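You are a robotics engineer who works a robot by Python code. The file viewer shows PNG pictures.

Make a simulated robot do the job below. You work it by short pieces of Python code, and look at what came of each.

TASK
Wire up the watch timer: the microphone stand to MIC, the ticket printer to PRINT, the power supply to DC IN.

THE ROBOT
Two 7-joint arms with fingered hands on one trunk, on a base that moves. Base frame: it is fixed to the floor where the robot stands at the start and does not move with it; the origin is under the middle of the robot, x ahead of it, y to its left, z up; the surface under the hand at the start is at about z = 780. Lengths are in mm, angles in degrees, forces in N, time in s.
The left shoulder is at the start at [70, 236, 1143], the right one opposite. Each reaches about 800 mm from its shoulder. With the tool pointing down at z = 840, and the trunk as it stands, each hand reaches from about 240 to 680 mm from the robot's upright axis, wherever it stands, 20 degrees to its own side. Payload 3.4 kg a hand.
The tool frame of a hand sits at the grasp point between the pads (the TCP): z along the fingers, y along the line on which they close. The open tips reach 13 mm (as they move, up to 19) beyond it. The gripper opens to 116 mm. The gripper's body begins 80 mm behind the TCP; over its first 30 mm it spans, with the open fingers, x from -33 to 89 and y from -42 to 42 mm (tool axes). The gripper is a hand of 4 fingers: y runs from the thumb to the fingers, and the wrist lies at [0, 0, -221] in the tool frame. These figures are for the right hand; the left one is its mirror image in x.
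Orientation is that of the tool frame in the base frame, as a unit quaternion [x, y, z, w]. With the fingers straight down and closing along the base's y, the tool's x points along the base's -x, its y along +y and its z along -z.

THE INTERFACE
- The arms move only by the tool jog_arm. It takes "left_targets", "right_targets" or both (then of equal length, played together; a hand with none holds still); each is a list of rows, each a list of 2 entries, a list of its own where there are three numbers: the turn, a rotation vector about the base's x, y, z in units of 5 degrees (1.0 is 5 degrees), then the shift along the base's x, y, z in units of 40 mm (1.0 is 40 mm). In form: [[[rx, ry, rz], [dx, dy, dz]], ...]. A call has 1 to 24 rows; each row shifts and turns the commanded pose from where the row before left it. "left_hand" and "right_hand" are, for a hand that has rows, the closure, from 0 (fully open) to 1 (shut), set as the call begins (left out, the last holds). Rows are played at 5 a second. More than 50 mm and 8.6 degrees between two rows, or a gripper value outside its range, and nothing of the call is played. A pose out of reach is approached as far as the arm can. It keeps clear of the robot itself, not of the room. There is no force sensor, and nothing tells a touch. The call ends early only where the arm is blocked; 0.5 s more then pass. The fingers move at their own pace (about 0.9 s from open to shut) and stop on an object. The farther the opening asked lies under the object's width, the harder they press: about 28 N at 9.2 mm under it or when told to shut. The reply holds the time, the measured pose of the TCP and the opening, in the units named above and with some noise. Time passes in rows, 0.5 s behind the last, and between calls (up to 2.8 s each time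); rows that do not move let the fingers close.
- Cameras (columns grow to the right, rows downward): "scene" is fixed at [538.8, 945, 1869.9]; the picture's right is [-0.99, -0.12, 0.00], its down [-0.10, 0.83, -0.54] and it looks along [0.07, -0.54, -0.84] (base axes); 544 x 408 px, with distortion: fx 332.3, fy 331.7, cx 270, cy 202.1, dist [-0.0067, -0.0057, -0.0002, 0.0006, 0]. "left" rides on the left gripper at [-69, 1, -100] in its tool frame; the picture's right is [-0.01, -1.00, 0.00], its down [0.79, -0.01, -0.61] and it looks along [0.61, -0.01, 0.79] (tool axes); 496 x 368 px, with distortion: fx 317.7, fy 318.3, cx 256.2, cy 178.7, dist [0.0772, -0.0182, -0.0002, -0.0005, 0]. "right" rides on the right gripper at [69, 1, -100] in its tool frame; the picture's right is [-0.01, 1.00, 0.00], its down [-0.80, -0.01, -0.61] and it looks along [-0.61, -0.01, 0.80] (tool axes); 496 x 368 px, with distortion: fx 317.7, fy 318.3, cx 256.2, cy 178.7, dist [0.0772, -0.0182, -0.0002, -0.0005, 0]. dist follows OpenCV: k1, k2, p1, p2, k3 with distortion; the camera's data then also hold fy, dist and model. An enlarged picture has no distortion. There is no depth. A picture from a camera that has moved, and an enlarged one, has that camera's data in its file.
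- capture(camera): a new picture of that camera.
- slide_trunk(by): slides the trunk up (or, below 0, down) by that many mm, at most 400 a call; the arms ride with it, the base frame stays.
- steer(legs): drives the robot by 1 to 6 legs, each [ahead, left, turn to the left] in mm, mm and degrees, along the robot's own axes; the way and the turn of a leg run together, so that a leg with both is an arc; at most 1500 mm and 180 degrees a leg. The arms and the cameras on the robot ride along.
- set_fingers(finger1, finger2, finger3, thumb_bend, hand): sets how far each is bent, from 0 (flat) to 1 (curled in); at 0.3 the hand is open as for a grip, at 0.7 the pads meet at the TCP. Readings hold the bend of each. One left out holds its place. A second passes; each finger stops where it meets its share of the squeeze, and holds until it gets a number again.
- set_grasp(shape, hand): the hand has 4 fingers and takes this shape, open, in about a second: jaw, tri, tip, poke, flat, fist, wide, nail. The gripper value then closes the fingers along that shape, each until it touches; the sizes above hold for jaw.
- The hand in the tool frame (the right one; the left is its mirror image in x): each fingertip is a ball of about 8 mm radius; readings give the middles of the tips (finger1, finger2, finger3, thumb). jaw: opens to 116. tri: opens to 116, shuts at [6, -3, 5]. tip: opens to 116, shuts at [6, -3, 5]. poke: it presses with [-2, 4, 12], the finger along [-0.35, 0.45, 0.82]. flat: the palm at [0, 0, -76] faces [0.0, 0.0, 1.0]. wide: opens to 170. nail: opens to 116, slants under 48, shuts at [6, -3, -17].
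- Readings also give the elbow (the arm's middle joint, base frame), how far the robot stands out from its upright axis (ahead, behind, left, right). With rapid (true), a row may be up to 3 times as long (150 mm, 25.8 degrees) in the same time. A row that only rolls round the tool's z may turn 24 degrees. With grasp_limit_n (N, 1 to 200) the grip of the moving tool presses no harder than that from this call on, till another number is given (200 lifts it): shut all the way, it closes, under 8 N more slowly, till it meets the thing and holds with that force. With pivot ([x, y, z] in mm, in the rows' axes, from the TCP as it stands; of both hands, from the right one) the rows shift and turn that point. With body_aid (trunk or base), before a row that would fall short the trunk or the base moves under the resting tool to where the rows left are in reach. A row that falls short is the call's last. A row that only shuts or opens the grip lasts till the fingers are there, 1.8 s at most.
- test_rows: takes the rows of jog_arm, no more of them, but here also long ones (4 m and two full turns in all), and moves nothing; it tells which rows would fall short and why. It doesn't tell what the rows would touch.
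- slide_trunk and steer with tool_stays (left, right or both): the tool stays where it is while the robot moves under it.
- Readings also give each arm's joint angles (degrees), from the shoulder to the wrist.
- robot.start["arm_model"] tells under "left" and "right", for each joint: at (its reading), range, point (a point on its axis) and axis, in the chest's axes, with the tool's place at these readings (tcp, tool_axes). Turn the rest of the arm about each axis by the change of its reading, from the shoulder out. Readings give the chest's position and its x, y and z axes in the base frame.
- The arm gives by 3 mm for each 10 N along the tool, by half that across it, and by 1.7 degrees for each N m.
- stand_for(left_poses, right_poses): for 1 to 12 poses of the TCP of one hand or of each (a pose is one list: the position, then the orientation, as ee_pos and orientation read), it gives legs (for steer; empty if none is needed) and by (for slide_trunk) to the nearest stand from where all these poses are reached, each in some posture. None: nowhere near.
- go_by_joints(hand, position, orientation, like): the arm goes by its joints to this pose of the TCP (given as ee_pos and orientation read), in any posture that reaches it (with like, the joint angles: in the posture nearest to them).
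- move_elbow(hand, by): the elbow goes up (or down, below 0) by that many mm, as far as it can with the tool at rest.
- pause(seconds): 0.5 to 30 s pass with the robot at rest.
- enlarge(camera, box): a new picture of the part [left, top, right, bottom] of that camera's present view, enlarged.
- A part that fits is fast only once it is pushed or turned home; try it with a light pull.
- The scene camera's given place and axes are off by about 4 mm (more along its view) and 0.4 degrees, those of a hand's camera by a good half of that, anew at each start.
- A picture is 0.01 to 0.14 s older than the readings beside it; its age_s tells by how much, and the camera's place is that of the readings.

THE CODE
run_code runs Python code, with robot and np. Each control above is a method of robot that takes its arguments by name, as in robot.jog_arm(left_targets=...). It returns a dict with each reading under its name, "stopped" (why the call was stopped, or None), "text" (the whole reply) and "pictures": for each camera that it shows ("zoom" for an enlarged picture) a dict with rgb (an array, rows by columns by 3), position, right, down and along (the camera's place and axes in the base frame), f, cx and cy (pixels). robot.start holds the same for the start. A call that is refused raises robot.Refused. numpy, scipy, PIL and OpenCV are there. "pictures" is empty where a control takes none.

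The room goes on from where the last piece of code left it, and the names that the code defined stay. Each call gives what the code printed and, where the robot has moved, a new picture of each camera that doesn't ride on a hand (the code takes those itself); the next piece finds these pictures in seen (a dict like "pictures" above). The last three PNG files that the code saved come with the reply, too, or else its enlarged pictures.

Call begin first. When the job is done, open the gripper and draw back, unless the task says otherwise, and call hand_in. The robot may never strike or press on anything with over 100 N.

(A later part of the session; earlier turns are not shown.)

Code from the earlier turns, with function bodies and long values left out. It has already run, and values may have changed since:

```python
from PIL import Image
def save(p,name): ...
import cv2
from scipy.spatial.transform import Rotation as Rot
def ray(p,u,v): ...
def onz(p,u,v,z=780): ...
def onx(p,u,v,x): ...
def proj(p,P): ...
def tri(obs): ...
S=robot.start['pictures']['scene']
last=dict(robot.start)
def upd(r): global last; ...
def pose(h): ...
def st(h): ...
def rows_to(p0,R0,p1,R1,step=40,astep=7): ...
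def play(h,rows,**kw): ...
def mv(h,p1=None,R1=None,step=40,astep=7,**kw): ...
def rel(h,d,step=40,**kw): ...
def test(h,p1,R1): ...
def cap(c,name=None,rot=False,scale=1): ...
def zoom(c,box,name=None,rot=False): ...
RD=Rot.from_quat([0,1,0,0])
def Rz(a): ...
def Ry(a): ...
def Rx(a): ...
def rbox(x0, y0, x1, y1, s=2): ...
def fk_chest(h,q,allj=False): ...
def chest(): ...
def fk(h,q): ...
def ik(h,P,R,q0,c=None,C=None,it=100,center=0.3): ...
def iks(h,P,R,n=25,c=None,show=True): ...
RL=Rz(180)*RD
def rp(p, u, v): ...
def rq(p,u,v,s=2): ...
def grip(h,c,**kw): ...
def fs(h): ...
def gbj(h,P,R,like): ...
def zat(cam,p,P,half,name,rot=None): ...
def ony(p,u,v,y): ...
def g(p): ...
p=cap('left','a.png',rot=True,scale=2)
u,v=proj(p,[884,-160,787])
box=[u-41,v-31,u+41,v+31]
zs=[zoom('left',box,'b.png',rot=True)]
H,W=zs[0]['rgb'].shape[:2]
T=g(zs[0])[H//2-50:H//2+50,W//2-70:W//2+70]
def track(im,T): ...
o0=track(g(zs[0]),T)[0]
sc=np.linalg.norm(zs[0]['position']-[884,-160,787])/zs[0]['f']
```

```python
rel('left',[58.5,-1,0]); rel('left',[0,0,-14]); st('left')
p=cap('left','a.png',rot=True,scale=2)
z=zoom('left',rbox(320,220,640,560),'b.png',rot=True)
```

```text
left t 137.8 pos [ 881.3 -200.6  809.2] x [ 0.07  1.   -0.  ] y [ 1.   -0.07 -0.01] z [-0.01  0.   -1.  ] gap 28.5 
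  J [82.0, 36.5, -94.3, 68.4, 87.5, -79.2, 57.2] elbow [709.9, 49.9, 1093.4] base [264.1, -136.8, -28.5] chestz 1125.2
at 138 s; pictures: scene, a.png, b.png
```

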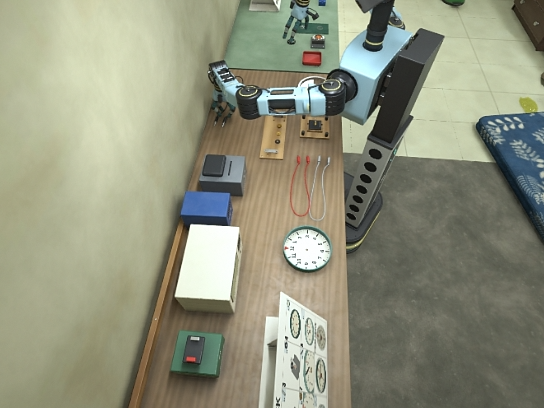

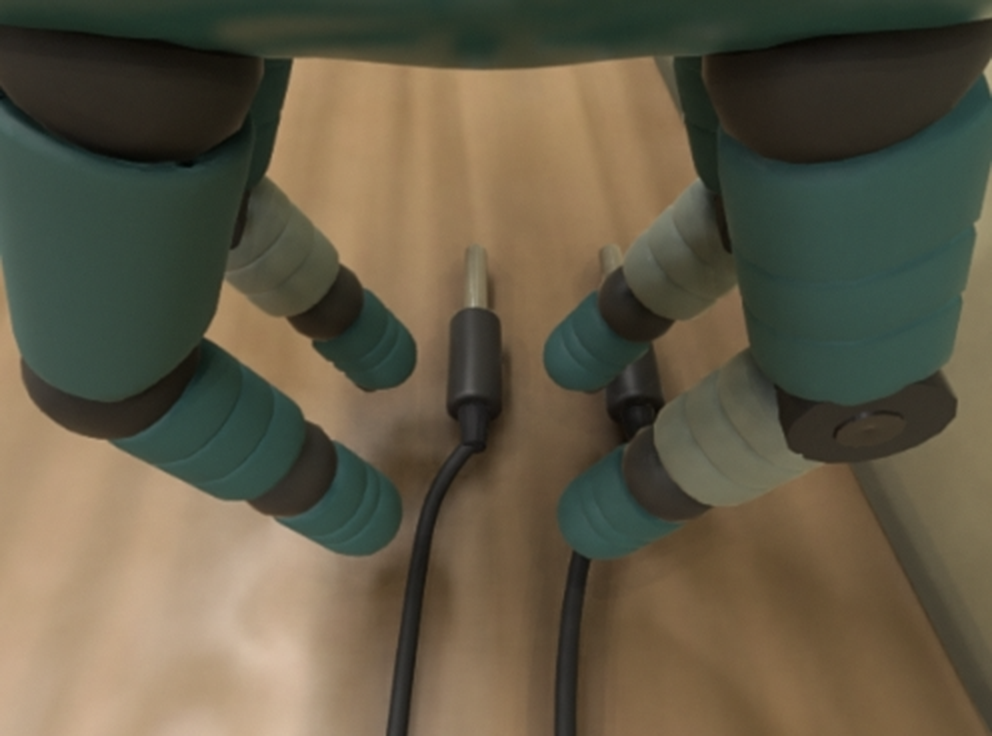

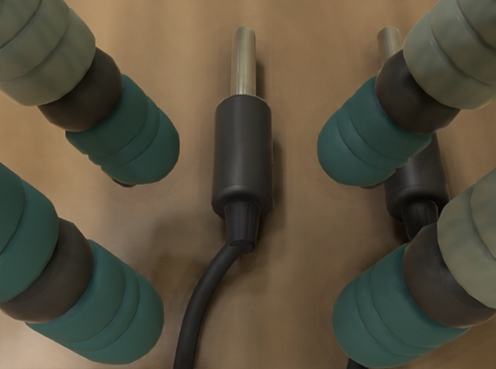

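```python
def mount(h,n=6):
    out=[]
    for i in range(n):
        p=cap(h);P,R=pose(h);M=R.as_matrix()
        out.append(np.r_[M.T@(p['position']-P),M.T@p['right'],M.T@p['down'],M.T@p['along']])
    return np.array(out)
ml=mount('left',3);mr=mount('right',3)
with np.printoptions(precision=4): print(ml,mr)
MT={'left':ml.mean(0),'right':mr.mean(0)}
MT['left'][:3]=[-69,1,-100];MT['right'][:3]=[69,1,-100]
def tool(p,h):
    q=dict(p);m=MT[h];q['position']=m[:3];q['right']=m[3:6];q['down']=m[6:9];q['along']=m[9:12];return q
zt=tool(z,'left')
print('tipL',onz(*rp(zt,145,148),4.6),'tipR',onz(*rp(zt,352,150),4.6))
for n,uv,zz in [('front top',(244,96),14.5),('rear top',(243,187),14.5),('pin tip',(245,28),19),('bodyL',(214,160),21.5),('bodyR',(273,160),21.5)]: print(n,onz(*rp(zt,*uv),zz))
```

```text
[[ -70.7422    2.939  -100.5049   -0.0096   -1.       -0.0003    0.7944   -0.0074   -0.6073    0.6073   -0.006     0.7944]
 [ -70.7422    2.939  -100.5049   -0.0096   -1.       -0.0003    0.7944   -0.0074   -0.6073    0.6073   -0.006     0.7944]
 [ -70.7422    2.939  -100.5049   -0.0096   -1.       -0.0003    0.7944   -0.0074   -0.6073    0.6073   -0.006     0.7944]] [[  68.7428    0.6356 -100.123    -0.0069    0.9999   -0.0002   -0.7939   -0.0056   -0.608    -0.608    -0.0039    0.7939]
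 [  68.7428    0.6356 -100.123    -0.0069    0.9999   -0.0002   -0.7939   -0.0056   -0.608    -0.608    -0.0039    0.7939]
 [  68.7428    0.6356 -100.123    -0.0069    0.9999   -0.0002   -0.7939   -0.0056   -0.608    -0.608    -0.0039    0.7939]]
tipL [ 16.54 -19.66   4.6 ] tipR [16.41 20.6   4.6 ]
front top [40.04 -0.7  14.5 ]
rear top [14.54 -0.6  14.5 ]
pin tip [68.25 -0.8  19.  ]
bodyL [27.04 -7.26 21.5 ]
bodyR [27.16  5.9  21.5 ]
at 138 s; pictures: none, as the robot has not moved
```

```python
rel('left',[-1.0,3,0]); rel('left',[0,0,-14.5],step=5); st('left')
za=zoom('left',rbox(320,220,640,560),'a.png',rot=True)
grip('left',1,grasp_limit_n=6); fs('left')
upd(robot.pause(seconds=0.5)); fs('left')
zb=zoom('left',rbox(320,220,640,560),'b.png',rot=True)
```

```text
left t 139.4 pos [ 881.3 -199.1  797.6] x [ 0.07  1.   -0.  ] y [ 1.   -0.07 -0.  ] z [-0. -0. -1.] gap 28.5 
  J [80.6, 36.6, -94.4, 68.2, 86.8, -77.9, 57.0] elbow [710.7, 50.7, 1084.3] base [264.1, -136.9, -28.5] chestz 1125.2
left jaw gap 1.7 bend [0.64, 0.67, 0.67, 0.7] tips [[-19.4, 16.8, 4.3], [18.9, 12.7, 3.7], [19.5, -12.8, 4.4], [-19.1, -2.1, 3.8]]
left jaw gap 0.5 bend [0.68, 0.67, 0.68, 0.7] tips [[-19.5, 11.9, 4.1], [19.7, 12.0, 3.4], [19.4, -11.3, 5.0], [-19.3, -0.4, 2.1]]
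at 142 s; pictures: scene, a.png, b.png
```

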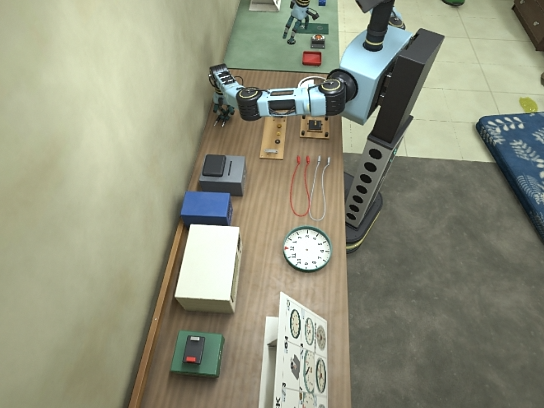

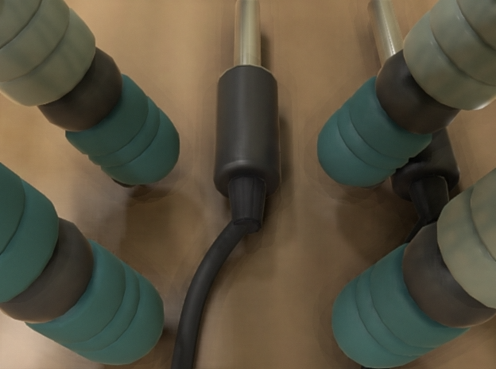

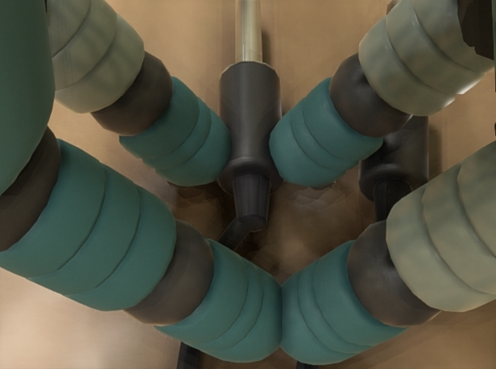

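```python
rel('left',[0,0,12],step=4); st('left'); fs('left')
zb=zoom('left',rbox(320,220,640,560),'a.png',rot=True)
z6=zat('scene',S,[880,-170,790],30,'b.png')
```

```text
left t 142.6 pos [ 879.8 -198.4  807.7] x [ 0.07  1.   -0.  ] y [ 1.   -0.07 -0.01] z [-0.01 -0.   -1.  ] gap 0.4 
  J [81.5, 37.3, -93.8, 69.4, 87.0, -79.2, 57.5] elbow [710.6, 50.4, 1092.3] base [264.1, -136.8, -28.5] chestz 1125.2
left jaw gap 0.4 bend [0.68, 0.67, 0.68, 0.7] tips [[-18.9, 12.1, 2.7], [19.1, 12.7, 5.0], [19.4, -11.3, 5.0], [-19.3, -0.4, 2.1]]
at 143 s; pictures: scene, a.png, b.png
```

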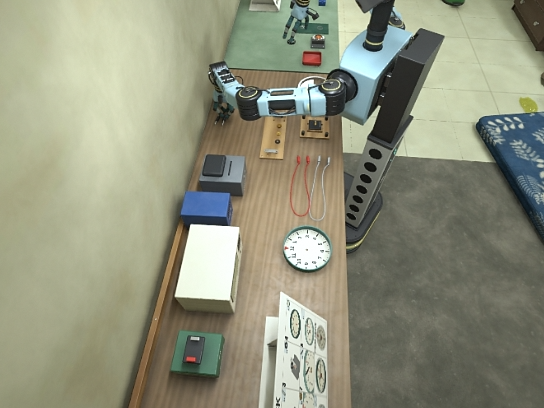

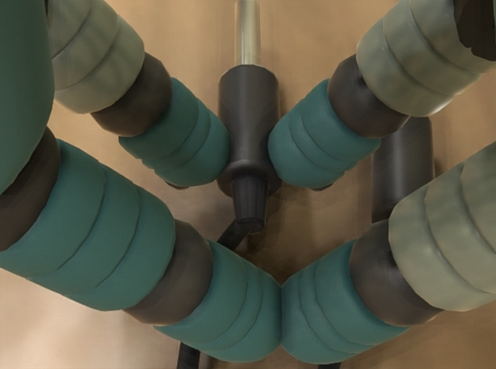

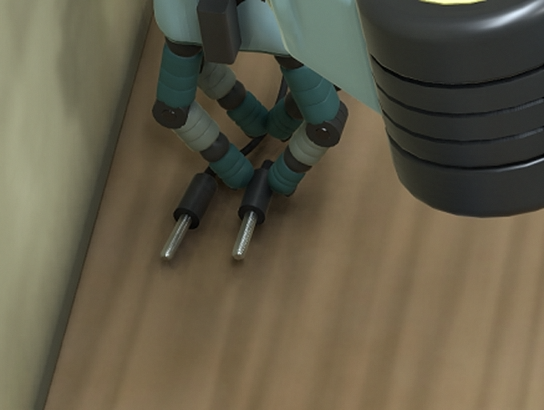

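```python
rel('left',[-70,50,0],step=10); st('left'); fs('left')
zb=zoom('left',rbox(320,220,640,560),'a.png',rot=True)
rel('left',[0,0,-10],step=4); st('left')
grip('left',0.78); upd(robot.pause(seconds=0.5)); fs('left')
zc=zoom('left',rbox(320,220,640,560),'b.png',rot=True)
z6=zat('scene',S,[850,-170,790],40,'c.png')
```

```text
left t 145.1 pos [ 808.7 -146.6  806.4] x [ 0.06  1.   -0.  ] y [ 1.   -0.06 -0.01] z [-0.01 -0.   -1.  ] gap 0.5 
  J [82.3, 54.1, -96.6, 97.8, 83.8, -77.8, 69.5] elbow [694.7, 130.1, 1094.3] base [264.1, -136.8, -28.5] chestz 1125.9
left jaw gap 0.5 bend [0.68, 0.67, 0.68, 0.7] tips [[-18.9, 12.1, 2.7], [19.1, 12.7, 5.0], [19.4, -11.3, 5.0], [-19.3, -0.4, 2.1]]
left t 146.2 pos [ 810.6 -148.3  799.1] x [ 0.07  1.   -0.  ] y [ 1.   -0.07 -0.  ] z [-0. -0. -1.] gap 0.4 
  J [81.4, 53.6, -96.8, 97.0, 83.3, -77.0, 69.2] elbow [696.7, 129.1, 1094.7] base [264.1, -136.8, -28.5] chestz 1124.9
left jaw gap 24.2 bend [0.61, 0.61, 0.61, 0.62] tips [[-19.2, 20.4, 5.0], [20.4, 20.8, 5.1], [18.8, -20.6, 4.9], [-19.0, -20.4, 4.5]]
at 148 s; pictures: scene, a.png, b.png, c.png
```

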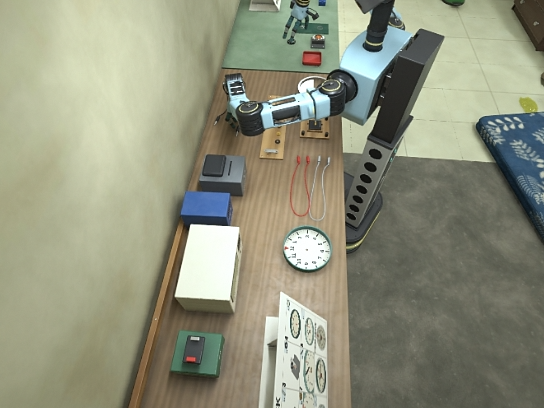

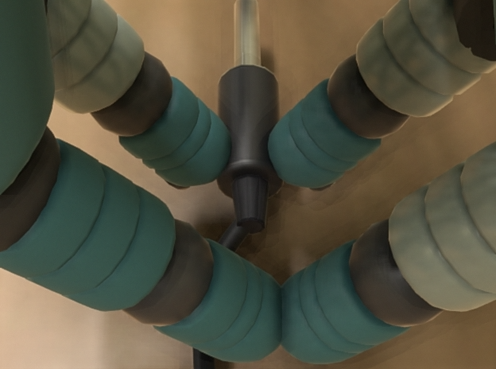

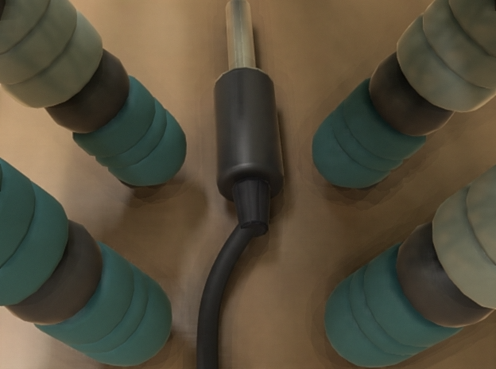

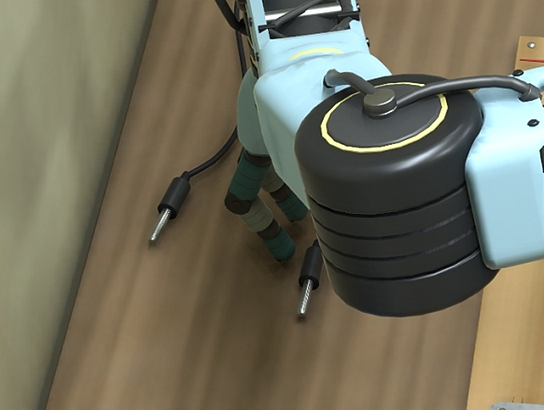

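```python
def down_to(h,z,n=4,**kw):
    for i in range(n):
        e=z-pose(h)[0][2]
        if abs(e)<0.7: break
        rel(h,[0,0,e],step=4,**kw)
    return pose(h)[0]
rel('left',[0,0.5,-6.5],step=3); st('left')
grip('left',1,grasp_limit_n=6); upd(robot.pause(seconds=0.5)); fs('left')
za=zoom('left',rbox(320,200,640,540),'a.png',rot=True)
grip('left',1,grasp_limit_n=200); upd(robot.pause(seconds=0.5)); fs('left')
rel('left',[0,0,40],step=8); st('left'); fs('left')
zb=zoom('left',rbox(320,200,640,540),'b.png',rot=True)
```

```text
left t 148.8 pos [ 810.7 -145.8  793.8] x [ 0.07  1.   -0.  ] y [ 1.   -0.07 -0.  ] z [-0. -0. -1.] gap 24.4 
  J [80.8, 53.6, -97.0, 96.8, 82.8, -76.3, 69.2] elbow [695.9, 129.7, 1092.5] base [264.1, -136.8, -28.5] chestz 1125.4
left jaw gap 0.0 bend [0.69, 0.65, 0.66, 0.7] tips [[-19.0, 9.2, 6.3], [18.9, 14.6, 4.8], [18.7, -13.3, 4.9], [-18.8, -3.6, 6.3]]
left jaw gap 0.0 bend [0.7, 0.68, 0.68, 0.7] tips [[-18.9, 6.9, 5.2], [19.3, 12.3, 4.4], [18.9, -10.5, 4.2], [-17.4, -2.9, 4.5]]
left t 153.4 pos [ 809.8 -146.6  830.8] x [ 0.07  1.   -0.  ] y [ 1.   -0.07 -0.  ] z [-0. -0. -1.] gap 0.0 
  J [83.8, 55.0, -94.3, 99.1, 85.2, -81.2, 69.5] elbow [694.2, 129.4, 1103.6] base [264.1, -136.8, -28.5] chestz 1124.1
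left jaw gap 0.0 bend [0.7, 0.68, 0.68, 0.7] tips [[-18.9, 6.9, 5.2], [19.3, 11.1, 4.3], [18.9, -10.5, 4.2], [-17.4, -2.9, 4.5]]
at 153 s; pictures: scene, a.png, b.png
```

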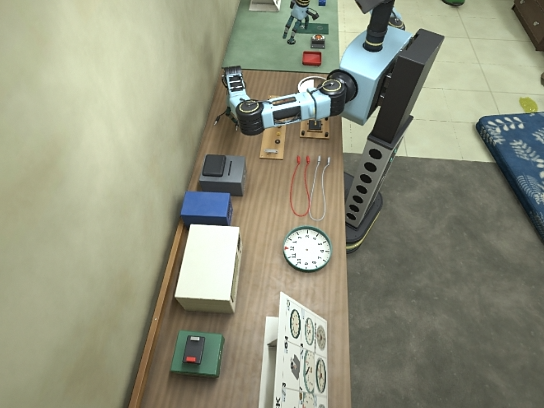

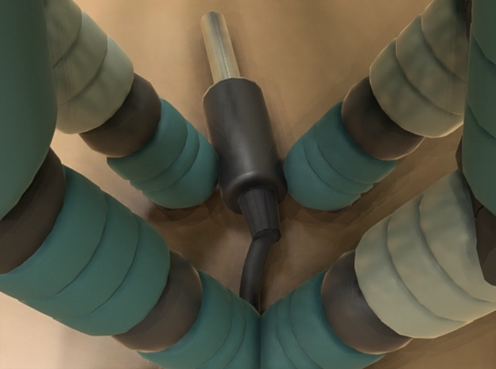

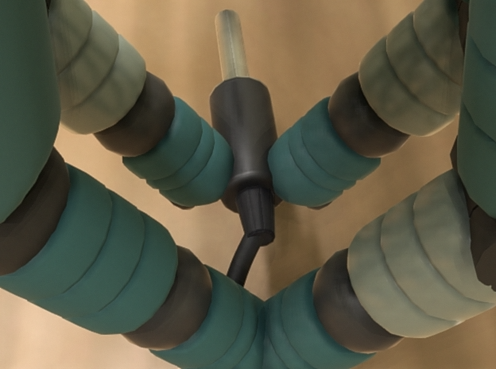

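```python
rel('left',[0,0,60],step=12); st('left')
st('right')
test('right',[620,-150,880],Ry(-35)*RD)
```

```text
left t 154.8 pos [ 807.9 -147.4  891. ] x [ 0.07  1.   -0.  ] y [ 1.   -0.07 -0.  ] z [-0. -0. -1.] gap 0.0 
  J [86.6, 56.1, -89.3, 101.0, 87.9, -88.2, 69.9] elbow [693.6, 137.3, 1122.1] base [264.1, -136.9, -28.5] chestz 1134.9
right t 154.8 pos [ 595.8 -579.4  994.7] x [-0.86  0.47 -0.17] y [0.48 0.88 0.  ] z [ 0.15 -0.08 -0.99] gap 116.2 
  J [100.1, 54.8, -88.4, 104.6, 90.4, -91.4, -40.2] elbow [270.3, -644.5, 1166.6] base [264.1, -136.9, -28.5] chestz 1134.9
every row is in reach
right fingertips at the last pose, as now bent (base frame): [[607.0, -85.0, 864.0], [638.0, -85.0, 886.0], [638.0, -217.0, 886.0], [607.0, -217.0, 864.0]]
at 155 s; pictures: scene
```

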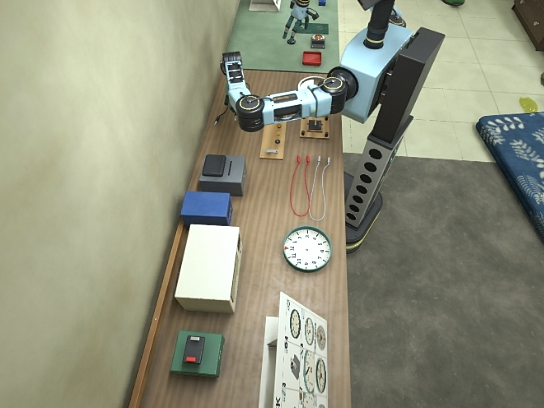

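```python
mv('right',[660,-190,885],Rz(15)*Ry(-35)*RD); st('right')
pr=cap('right','a.png',rot=True,scale=2)
P,R=pose('left')
zr=zat('right',pr,P+R.apply([25,0,5]),70,'b.png')
```

```text
right t 158.4 pos [ 660.6 -186.4  881.8] x [-0.79 -0.21 -0.58] y [-0.26  0.97 -0.  ] z [ 0.56  0.15 -0.82] gap 116.2 
  J [85.5, 5.9, -100.5, 112.9, 47.6, -68.7, -16.5] elbow [452.7, -506.6, 1108.9] base [264.1, -136.8, -28.5] chestz 1136.7
at 158 s; pictures: scene, a.png, b.png
```

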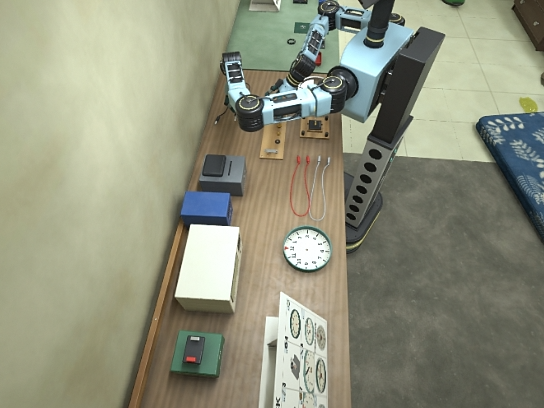

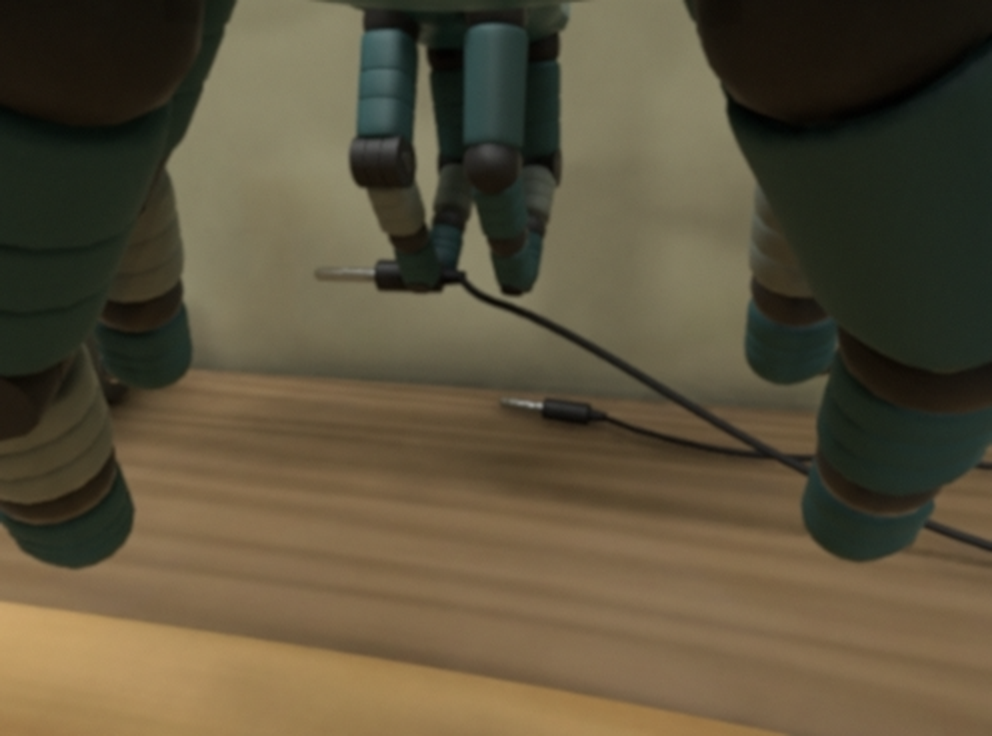

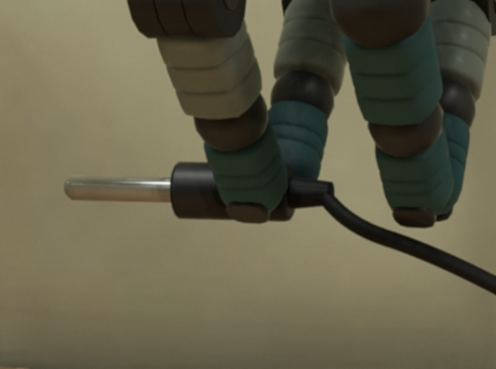

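```python
def home_pose(h,d=(480,230,-110),tilt=10):
    c,C=chest(); s=1 if h=='left' else -1
    hd=last['robot x, y, heading'][2]
    return c+Rz(hd).apply([d[0],s*d[1],d[2]]), Rz(hd)*Ry(-tilt)*(RL if h=='left' else RD)
mv('right',*home_pose('right')); st('right')
upd(robot.slide_trunk(by=140)); upd(robot.slide_trunk(by=140)); st('left'); print(last['trunk travel left (down, up)'])
RH=Rx(50)*Rz(86.4)*RL
print(RH.as_matrix())
test('left',[800,-100,1620],RH)
zb=zoom('left',rbox(320,200,640,540),'b.png',rot=True)
```

```text
right t 161.1 pos [ 580.1 -573.  1027. ] x [-0.86  0.47 -0.17] y [0.48 0.88 0.01] z [ 0.15 -0.08 -0.98] gap 116.2 
  J [101.7, 56.1, -83.6, 106.7, 93.2, -96.8, -39.1] elbow [264.0, -645.9, 1171.3] base [264.1, -136.9, -28.5] chestz 1131.5
left t 165.5 pos [ 809.1 -147.6 1170.9] x [ 0.07  1.   -0.  ] y [ 1.   -0.07 -0.  ] z [-0. -0. -1.] gap 0.0 
  J [86.2, 56.2, -88.2, 101.1, 87.9, -89.0, 69.8] elbow [694.5, 137.6, 1399.3] base [264.1, -136.8, -28.5] chestz 1410.4
[-917.0, 23.0]
[[ 0.06  1.    0.  ]
 [ 0.64 -0.04  0.77]
 [ 0.76 -0.05 -0.64]]
left hand would fall short: row 4, 5 (row 4: joint 3, 6 at its end (1 is at the shoulder); short by 66.0 mm and 7.0 degrees; no clear posture reaches the last pose from here; it does with the base 141.0 mm ahead and -141.0 to the left; it does with the tool turned by [20.0, -15.0, -17.0] degrees about the base axes; with body_aid the robot looks for a place from which the rows are in reach)
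left fingertips at the last pose, as now bent (base frame): [[805.0, -108.0, 1602.0], [812.0, -85.0, 1632.0], [791.0, -84.0, 1633.0], [796.0, -107.0, 1604.0]]
at 166 s; pictures: scene, b.png
```

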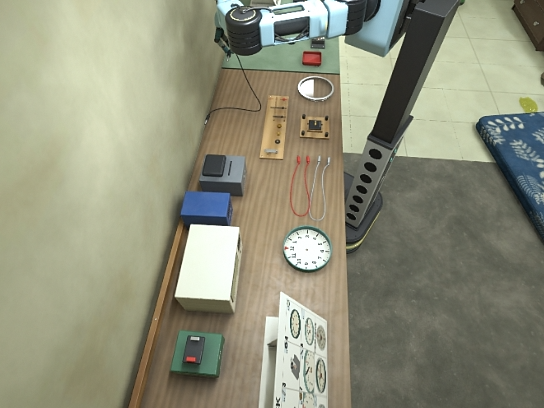

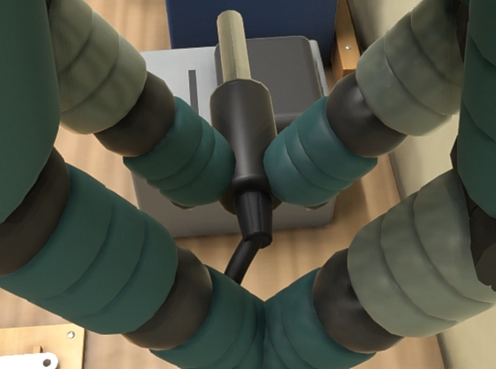

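```python
fs('left')
a=np.asarray(zb['rgb'])[::-1,::-1]
upd(robot.pause(seconds=4)); fs('left')
zb2=zoom('left',rbox(320,200,640,540),rot=True)
b=np.asarray(zb2['rgb'])[::-1,::-1]
Image.fromarray(np.hstack([a[:280,150:350],b[:280,150:350]])).resize((1000,700),Image.LANCZOS).save('a.png')
```

```text
left jaw gap 0.0 bend [0.7, 0.69, 0.69, 0.7] tips [[-18.9, 6.9, 5.2], [19.3, 11.1, 4.3], [18.4, -10.0, 3.4], [-17.4, -2.9, 4.5]]
left jaw gap 0.0 bend [0.7, 0.69, 0.69, 0.7] tips [[-18.9, 6.9, 5.2], [19.3, 11.1, 4.3], [18.4, -10.0, 3.4], [-17.4, -2.9, 4.5]]
at 170 s; pictures: scene, a.png
```

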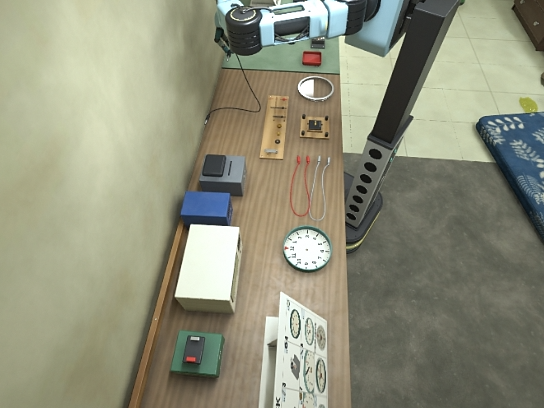

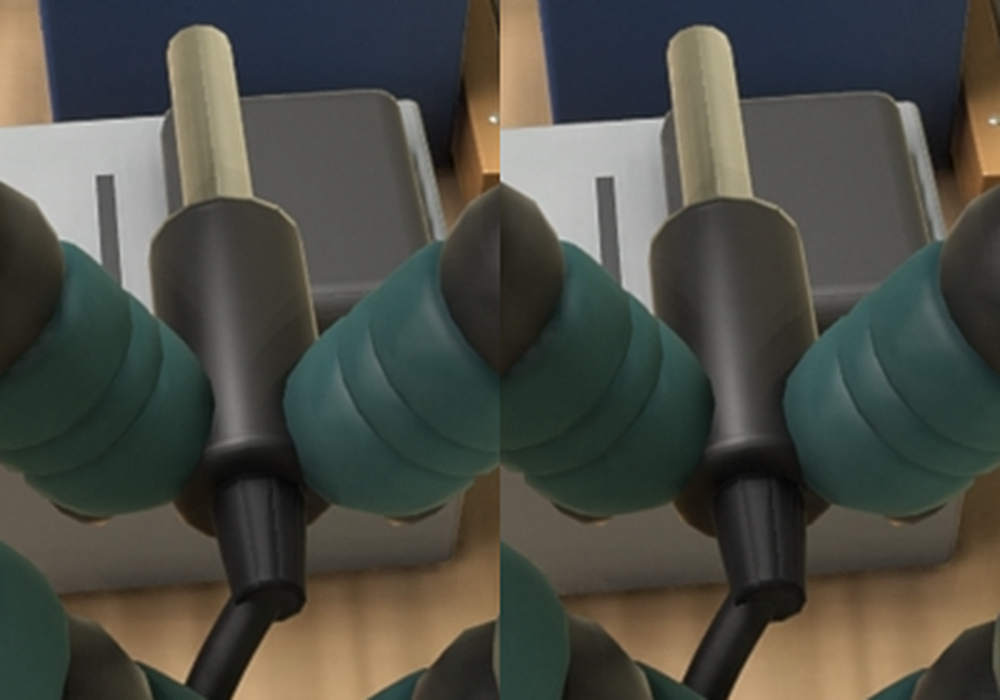

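```python
upd(robot.slide_trunk(by=-140)); rel('left',[15,60,0],step=15); upd(robot.slide_trunk(by=-140)); upd(robot.pause(seconds=0.5))
rel('left',[0,20,-70],step=15); st('left')
p=cap('left','a.png',rot=True,scale=2)
```

```text
left t 178.1 pos [823.3 -66.6 822. ] x [ 0.07  1.   -0.  ] y [ 1.   -0.07 -0.  ] z [-0. -0. -1.] gap 0.0 
  J [77.4, 67.9, -90.3, 102.3, 83.0, -79.4, 59.9] elbow [663.4, 188.4, 1104.7] base [264.1, -136.8, -28.5] chestz 1132.2
at 178 s; pictures: scene, a.png
```

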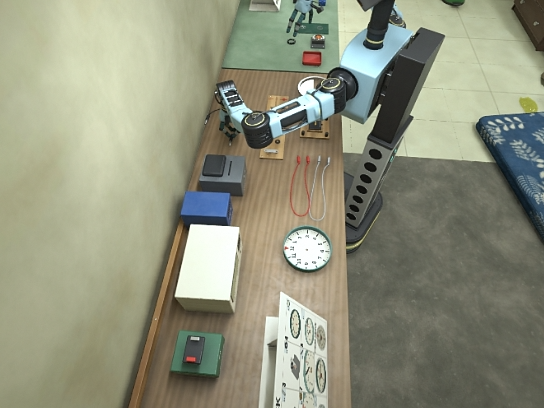

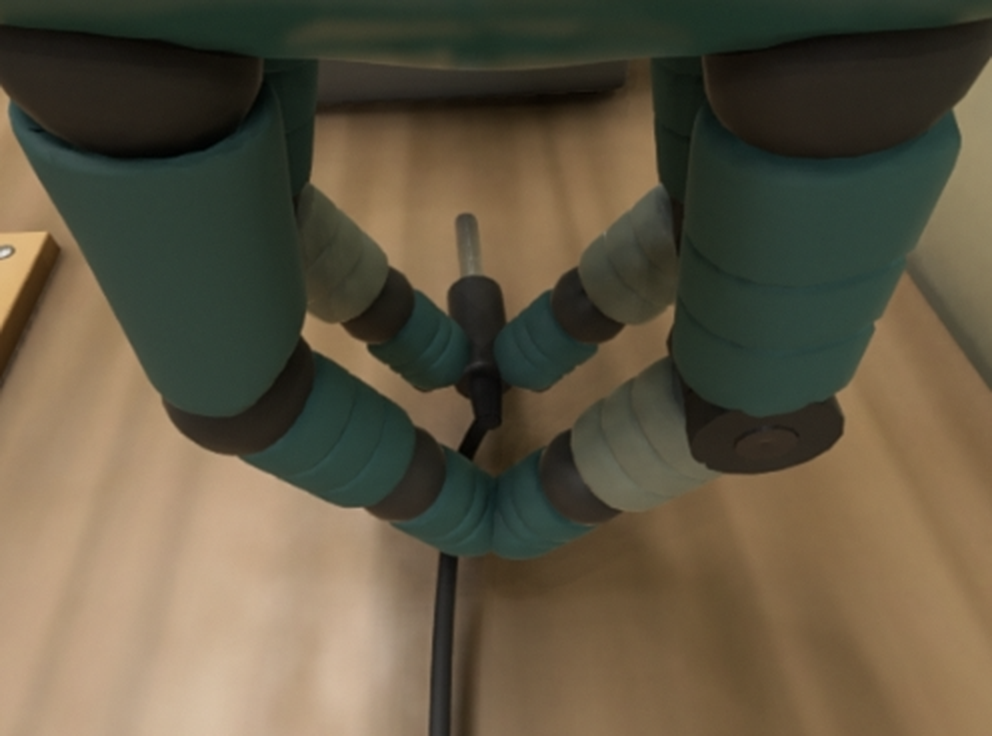

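```python
rel('left',[0,12,-26],step=6); st('left')
grip('left',0.75); upd(robot.pause(seconds=0.5))
rel('left',[0,0,15]); 
upd(robot.set_grasp(shape='nail',hand='left')); grip('left',0.77); upd(robot.pause(seconds=0.5)); fs('left')
rel('left',[0,0,-18],step=8); st('left')
z=zoom('left',rbox(280,160,680,560),'a.png',rot=True)
```

```text
left t 179.7 pos [823.2 -56.1 795.8] x [ 0.07  1.   -0.  ] y [ 1.   -0.07 -0.  ] z [-0. -0. -1.] gap 0.0 
  J [74.5, 68.5, -91.3, 101.2, 81.4, -75.7, 58.7] elbow [662.9, 193.5, 1100.2] base [264.1, -136.9, -28.5] chestz 1132.2
left nail gap 27.8 bend [0.65, 0.65, 0.65, 0.48] tips [[-19.5, 20.8, -17.2], [19.8, 22.4, -17.9], [18.8, -20.2, -16.5], [-19.5, -21.9, -17.5]]
left t 186.7 pos [824.  -57.2 793.5] x [ 0.07  1.   -0.  ] y [ 1.   -0.07 -0.01] z [-0.01 -0.   -1.  ] gap 27.8 
  J [73.7, 68.3, -90.8, 100.9, 81.1, -75.5, 58.7] elbow [661.7, 190.4, 1097.9] base [264.1, -136.8, -28.5] chestz 1132.2
at 187 s; pictures: scene, a.png
```

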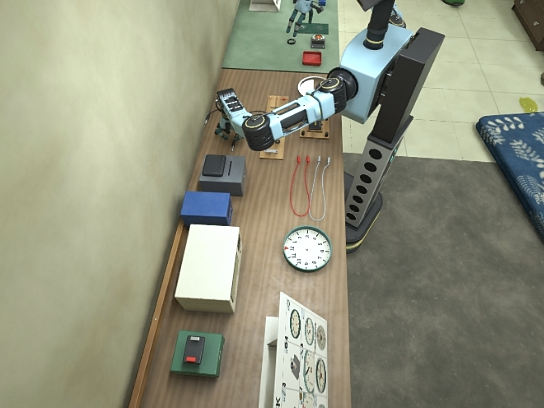

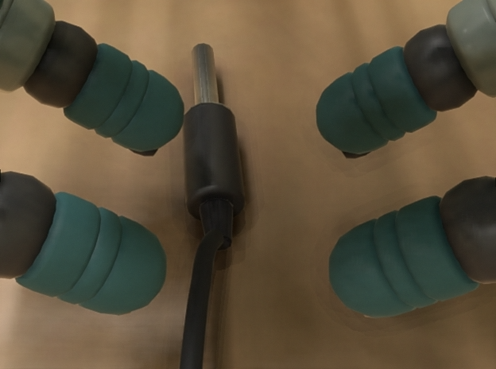

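```python
zt=tool(z,'left'); h0=pose('left')[0][2]
TZ=781.0
print('tips',onz(*rp(zt,151,112),-17.3),onz(*rp(zt,350,118),-17.3))
a=onz(*rp(zt,202,50),h0-TZ-7);b=onz(*rp(zt,215,200),h0-TZ-7)
print(a,b,np.degrees(np.arctan2(*(a-b)[[1,0]])))
print('front top',onz(*rp(zt,209,103),h0-TZ-14),'rear top',onz(*rp(zt,214,188),h0-TZ-14))
```

```text
tips [ 16.21 -18.9  -17.3 ] [ 14.89  20.5  -17.3 ]
[ 64.39 -12.82   5.5 ] [11.75 -6.96  5.5 ] -6.345941213527442
front top [35.69 -9.12 -1.5 ] rear top [ 9.61 -6.79 -1.5 ]
at 187 s; pictures: none, as the robot has not moved
```

```python
def tmove(h,dt=(0,0,0),rt=(0,0,0),piv=(0,0,0),step=8,astep=3,**kw):
    # relative move in the tool frame; turn about tool point piv
    P,R=pose(h); dR=Rot.from_rotvec(R.apply(rt),degrees=True); pv=R.apply(piv)
    d=R.apply(dt)+pv-dR.apply(pv)
    return play(h,rows_to(P,R,P+d,dR*R,step,astep),**kw)
def bmove(h,d=(0,0,0),rb=(0,0,0),piv=(0,0,0),step=8,astep=3,**kw):
    # relative move in the base frame; turn about tool point piv
    P,R=pose(h); dR=Rot.from_rotvec(rb,degrees=True); pv=R.apply(piv)
    return play(h,rows_to(P,R,P+np.array(d,float)+pv-dR.apply(pv),dR*R,step,astep),**kw)
tmove('left',[2,-8.4,0],[0,0,-6.3],[19,0,0])
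rel('left',[0,0,-14],step=5); st('left')
z=zoom('left',rbox(280,120,680,520),'a.png',rot=True)
for i in range(4):
    rel('left',[0,0,-2.5]); print(last['left_ee_pos'],last['left_fingertips'])
z=zoom('left',rbox(280,120,680,520),'b.png',rot=True)
```

```text
left t 188.9 pos [816.2 -52.5 778.6] x [-0.04  1.   -0.  ] y [ 1.    0.04 -0.01] z [-0.01 -0.   -1.  ] gap 27.8 
  J [71.6, 68.7, -91.0, 101.7, 79.8, -73.7, 65.4] elbow [659.2, 193.1, 1093.1] base [264.1, -136.8, -28.5] chestz 1132.2
[816.4, -52.5, 777.6] [[-19.5, 20.8, -17.2], [19.8, 22.4, -17.9], [18.8, -20.2, -16.5], [-19.5, -21.9, -17.5]]
[816.8, -52.4, 773.5] [[-19.5, 20.8, -17.2], [19.8, 22.4, -17.9], [18.8, -20.2, -16.5], [-19.5, -21.9, -17.5]]
[817.8, -53.4, 771.4] [[-19.5, 20.8, -17.2], [19.8, 22.4, -17.9], [18.8, -20.2, -16.5], [-19.5, -21.9, -17.5]]
[818.2, -53.5, 770.9] [[-19.0, 21.1, -18.1], [18.9, 20.3, -18.1], [18.8, -21.0, -17.9], [-19.5, -21.9, -17.5]]
at 191 s; pictures: scene, a.png, b.png
```

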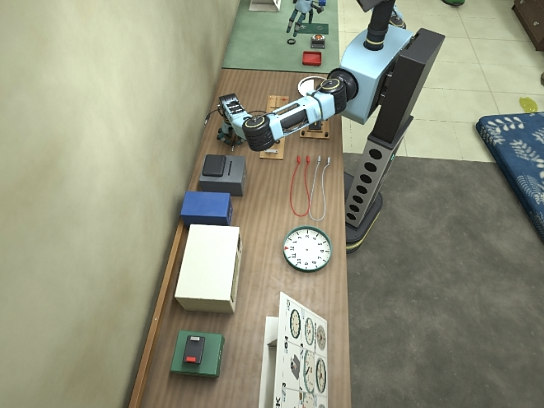

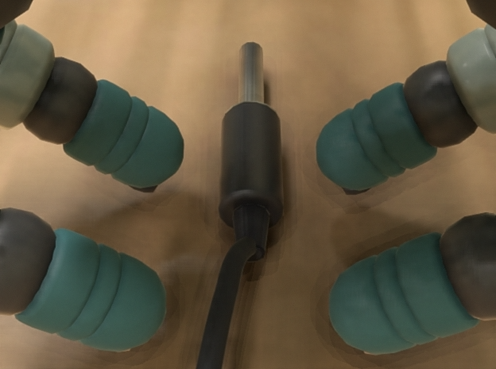

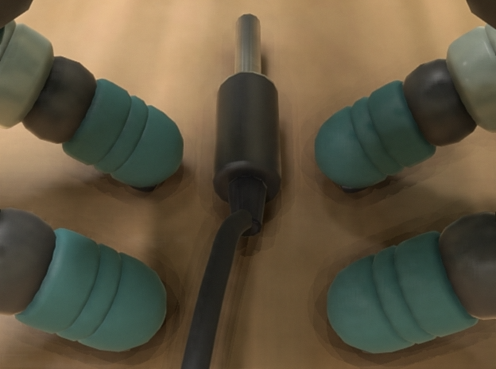

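```python
grip('left',1,grasp_limit_n=5); upd(robot.pause(seconds=0.7)); fs('left')
z=zoom('left',rbox(280,120,680,520),'a.png',rot=True)
rel('left',[0,0,40],step=8); st('left'); fs('left')
z=zoom('left',rbox(280,120,680,520),'b.png',rot=True)
grip('left',1,grasp_limit_n=20); upd(robot.pause(seconds=1)); fs('left')
z=zoom('left',rbox(280,120,680,520),'c.png',rot=True)
```

```text
left nail gap 0.0 bend [0.75, 0.71, 0.71, 0.58] tips [[-19.0, 6.8, -15.4], [19.5, 14.5, -17.3], [18.7, -14.0, -17.4], [-18.5, -3.8, -16.0]]
left t 194.9 pos [815.8 -51.8 808.8] x [-0.04  1.    0.  ] y [ 1.    0.04 -0.01] z [-0.01 -0.   -1.  ] gap 0.0 
  J [77.7, 70.6, -92.8, 104.3, 82.6, -77.1, 65.6] elbow [658.6, 200.0, 1105.2] base [264.1, -136.9, -28.5] chestz 1129.5
left nail gap 0.0 bend [0.75, 0.72, 0.72, 0.58] tips [[-19.4, 7.6, -16.9], [19.5, 13.1, -18.2], [19.0, -13.3, -18.4], [-19.2, -2.6, -17.6]]
left nail gap 0.0 bend [0.76, 0.73, 0.73, 0.59] tips [[-18.9, 7.3, -17.6], [18.8, 12.5, -18.1], [19.5, -12.4, -19.0], [-19.2, -2.6, -17.6]]
at 197 s; pictures: scene, a.png, b.png, c.png
```

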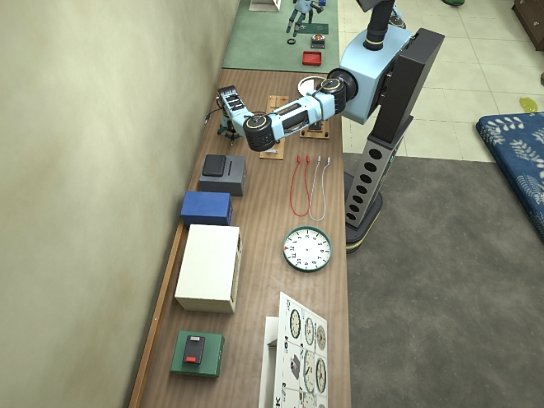

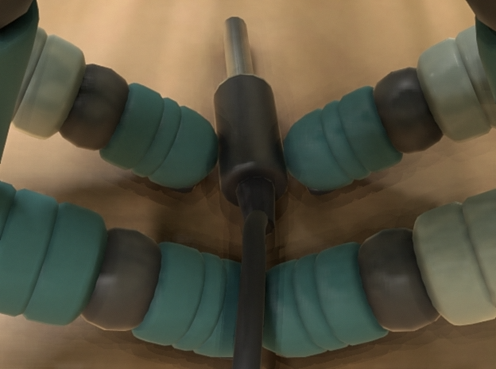

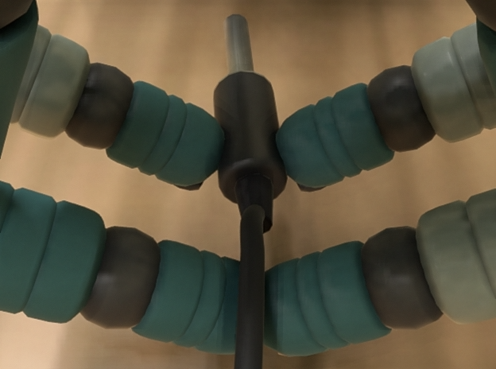

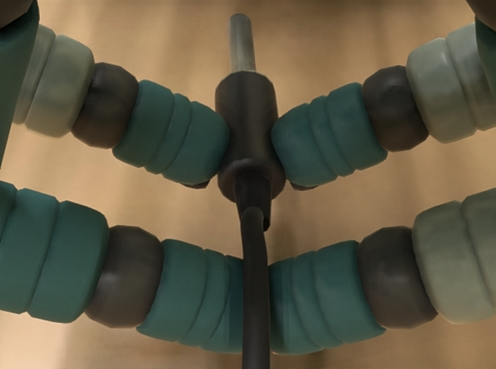

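```python
rel('left',[0,0,60],step=12); st('left')
mv('right',[660,-150,885],Rz(25)*Ry(-35)*RD); st('right')
pr=cap('right','a.png',rot=True,scale=2)
P,R=pose('left')
zr=zat('right',pr,P+R.apply([25,0,-17]),70,'b.png')
```

```text
left t 198.2 pos [817.  -53.8 867.6] x [-0.04  1.    0.  ] y [ 1.    0.04 -0.01] z [-0.01 -0.   -1.  ] gap 0.0 
  J [82.3, 72.3, -88.0, 106.9, 86.5, -85.5, 65.6] elbow [655.2, 205.9, 1115.5] base [264.1, -136.9, -28.5] chestz 1129.5
right t 201.2 pos [ 658.3 -152.2  888.2] x [-0.75 -0.35 -0.57] y [-0.42  0.91 -0.  ] z [ 0.52  0.24 -0.82] gap 116.2 
  J [86.5, 2.7, -98.1, 110.6, 52.7, -65.2, -26.5] elbow [459.3, -497.2, 1107.7] base [264.1, -136.8, -28.5] chestz 1129.0
at 201 s; pictures: scene, a.png, b.png
```

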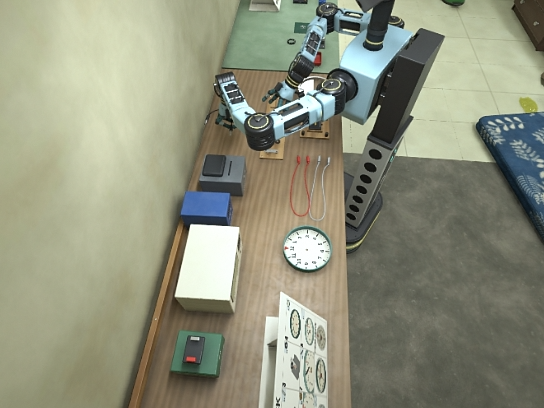

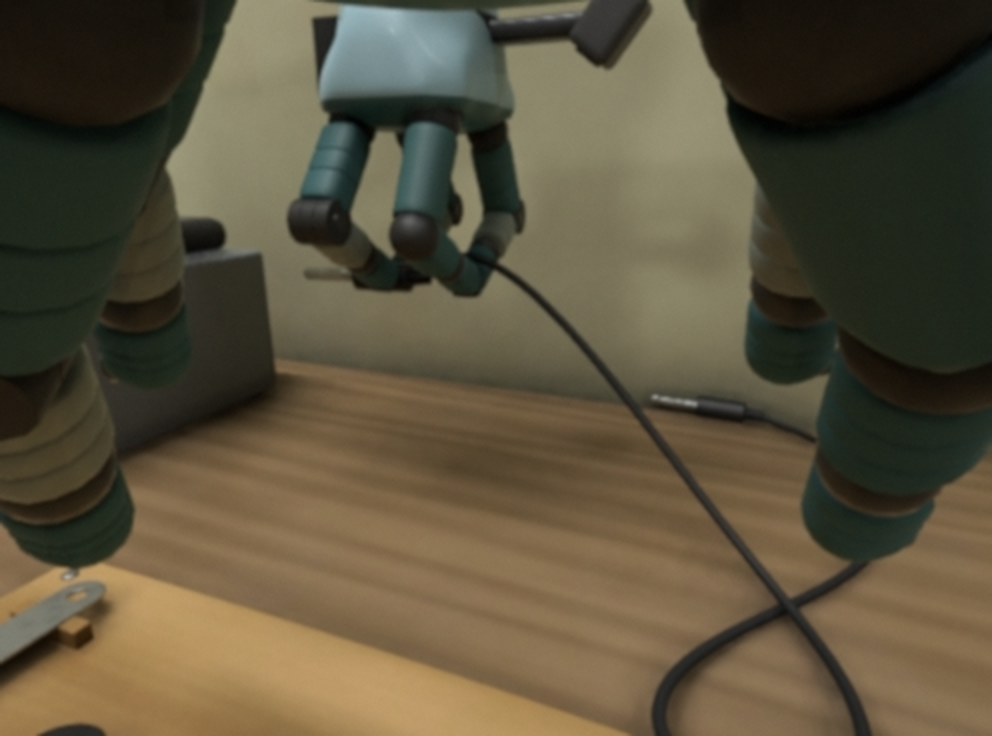

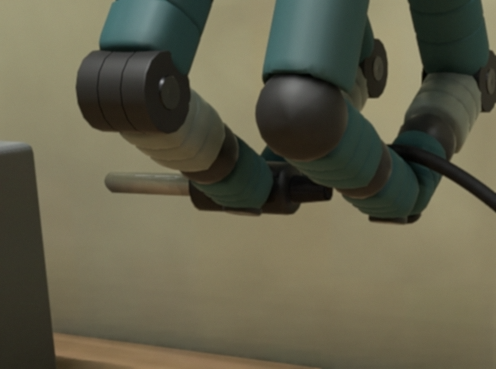

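```python
P,R=pose('left')
def intool(h,X):
    P,R=pose(h); return R.inv().apply(np.array(X)-P)
def onplane(p,u,v,P0,n):
    o,d=ray(p,u,v); return o+d*((np.array(P0)-o)@n)/(d@n)
ny=R.apply([0,1,0])
for n,uv in dict(plate_top=(313,20),plate_bot=(318,70),cam=(650,10)).items(): print(n,intool('left',onplane(*rq(pr,*uv),P,ny)))
print('pin tip',intool('left',onplane(*rp(zr,107,182),P-3*ny,ny)),'rear',intool('left',onplane(*rp(zr,330,193),P+1*ny,ny)))
mv('right',*home_pose('right'))
rel('left',[10,-80,60],step=12)
upd(robot.slide_trunk(by=140)); upd(robot.slide_trunk(by=150)); st('left')
RH=Rz(0)*Ry(-50)*RL
test('left',[830,-150,1560],RH)
z6=zoom('scene',[190,40,320,140],'a.png')
```

```text
plate_top [  53.02   -0.   -124.77]
plate_bot [  52.54   -0.   -105.44]
cam [ -91.81   -0.   -116.54]
pin tip [ 68.09  -3.   -15.3 ] rear [ -0.07   1.   -15.5 ]
left t 211.6 pos [ 827.4 -133.5 1218. ] x [-0.04  1.    0.  ] y [ 1.    0.04 -0.01] z [-0.01  0.   -1.  ] gap 0.0 
  J [89.5, 57.1, -85.8, 98.0, 90.6, -93.8, 71.8] elbow [691.8, 141.4, 1418.2] base [264.1, -136.9, -28.5] chestz 1421.2
every row is in reach
left fingertips at the last pose, as now bent (base frame): [[803.0, -157.0, 1558.0], [826.0, -162.0, 1588.0], [826.0, -139.0, 1588.0], [803.0, -147.0, 1558.0]]
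at 212 s; pictures: scene, a.png
```

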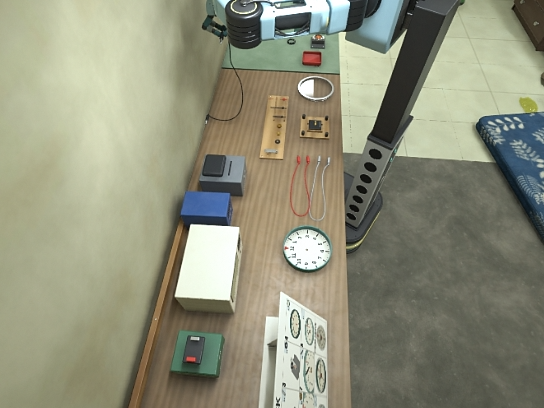

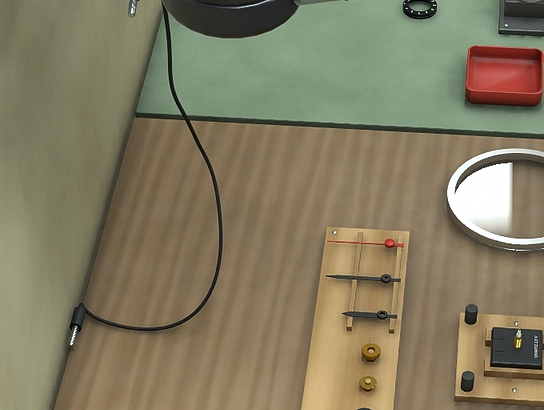

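```python
mv('left',[830,-150,1400],Rz(45)*Ry(-25)*RL,step=15,astep=4); st('left')
z6=zoom('scene',[170,20,300,140],'a.png')
mv('left',[815,-150,1540],Rz(0)*Ry(-50)*RL,step=12,astep=4); st('left')
upd(robot.pause(seconds=2))
z6=zoom('scene',[170,20,300,140],'b.png')
z=zoom('left',rbox(280,120,680,520),'c.png',rot=True)
```

```text
left t 216.1 pos [ 827.2 -150.7 1401.5] x [0.64 0.65 0.42] y [ 0.71 -0.71  0.01] z [ 0.3   0.29 -0.91] gap 0.0 
  J [131.9, 37.2, -112.8, 91.3, 100.6, -106.2, 28.4] elbow [667.2, 78.5, 1569.4] base [264.1, -136.8, -28.5] chestz 1420.0
left t 219.8 pos [ 816.1 -147.6 1540.4] x [0.64 0.   0.77] y [ 0. -1.  0.] z [ 0.77  0.   -0.64] gap 0.0 
  J [148.4, 47.5, -106.0, 109.4, 84.5, -99.3, -10.5] elbow [623.2, 144.1, 1590.2] base [264.1, -136.8, -28.5] chestz 1420.0
at 222 s; pictures: scene, a.png, b.png, c.png
```

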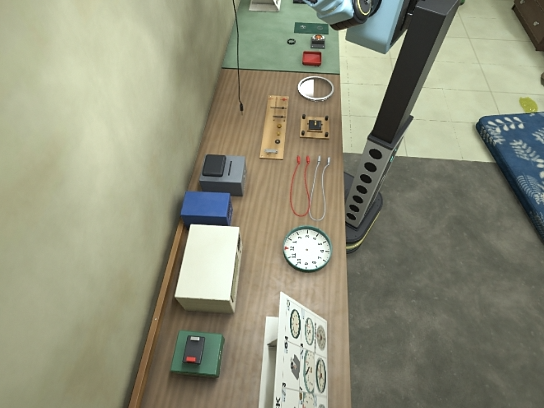

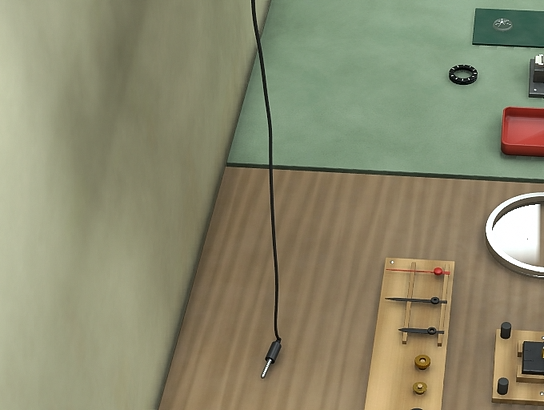

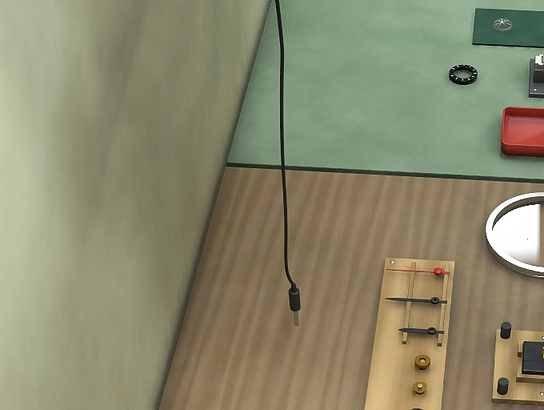

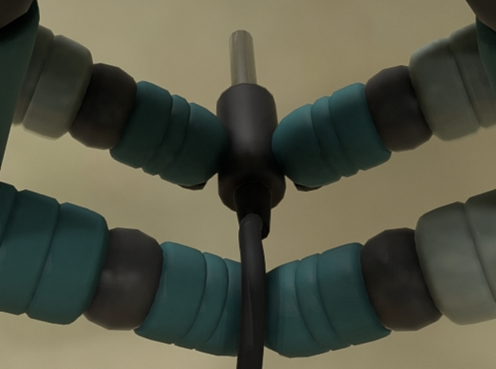

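```python
print(ony(z6,297,325,-148))
rel('left',[0,0,30],step=8)
upd(robot.steer(legs=[[-60,30,0]])); upd(robot.pause(seconds=1)); st('left')
upd(robot.steer(legs=[[0,0,14]])); upd(robot.pause(seconds=2)); st('left')
```

```text
[ 794.4  -148.    848.46]
left t 226.2 pos [ 777.6  -92.3 1570.5] x [0.64 0.   0.77] y [ 0. -1.  0.] z [ 0.77  0.   -0.64] gap 0.0 
  J [149.2, 45.3, -104.1, 103.7, 85.6, -101.1, -14.3] elbow [581.9, 190.1, 1598.5] base [227.5, -79.8, -28.6] chestz 1419.6
left t 230.3 pos [ 766.1   38.3 1570.8] x [0.62 0.15 0.77] y [ 0.24 -0.97  0.  ] z [ 0.75  0.18 -0.64] gap 0.0 
  J [149.2, 45.2, -104.1, 103.6, 85.6, -101.1, -14.4] elbow [507.0, 267.5, 1599.6] base [225.6, -85.5, -14.8] chestz 1418.9
at 230 s; pictures: scene
```

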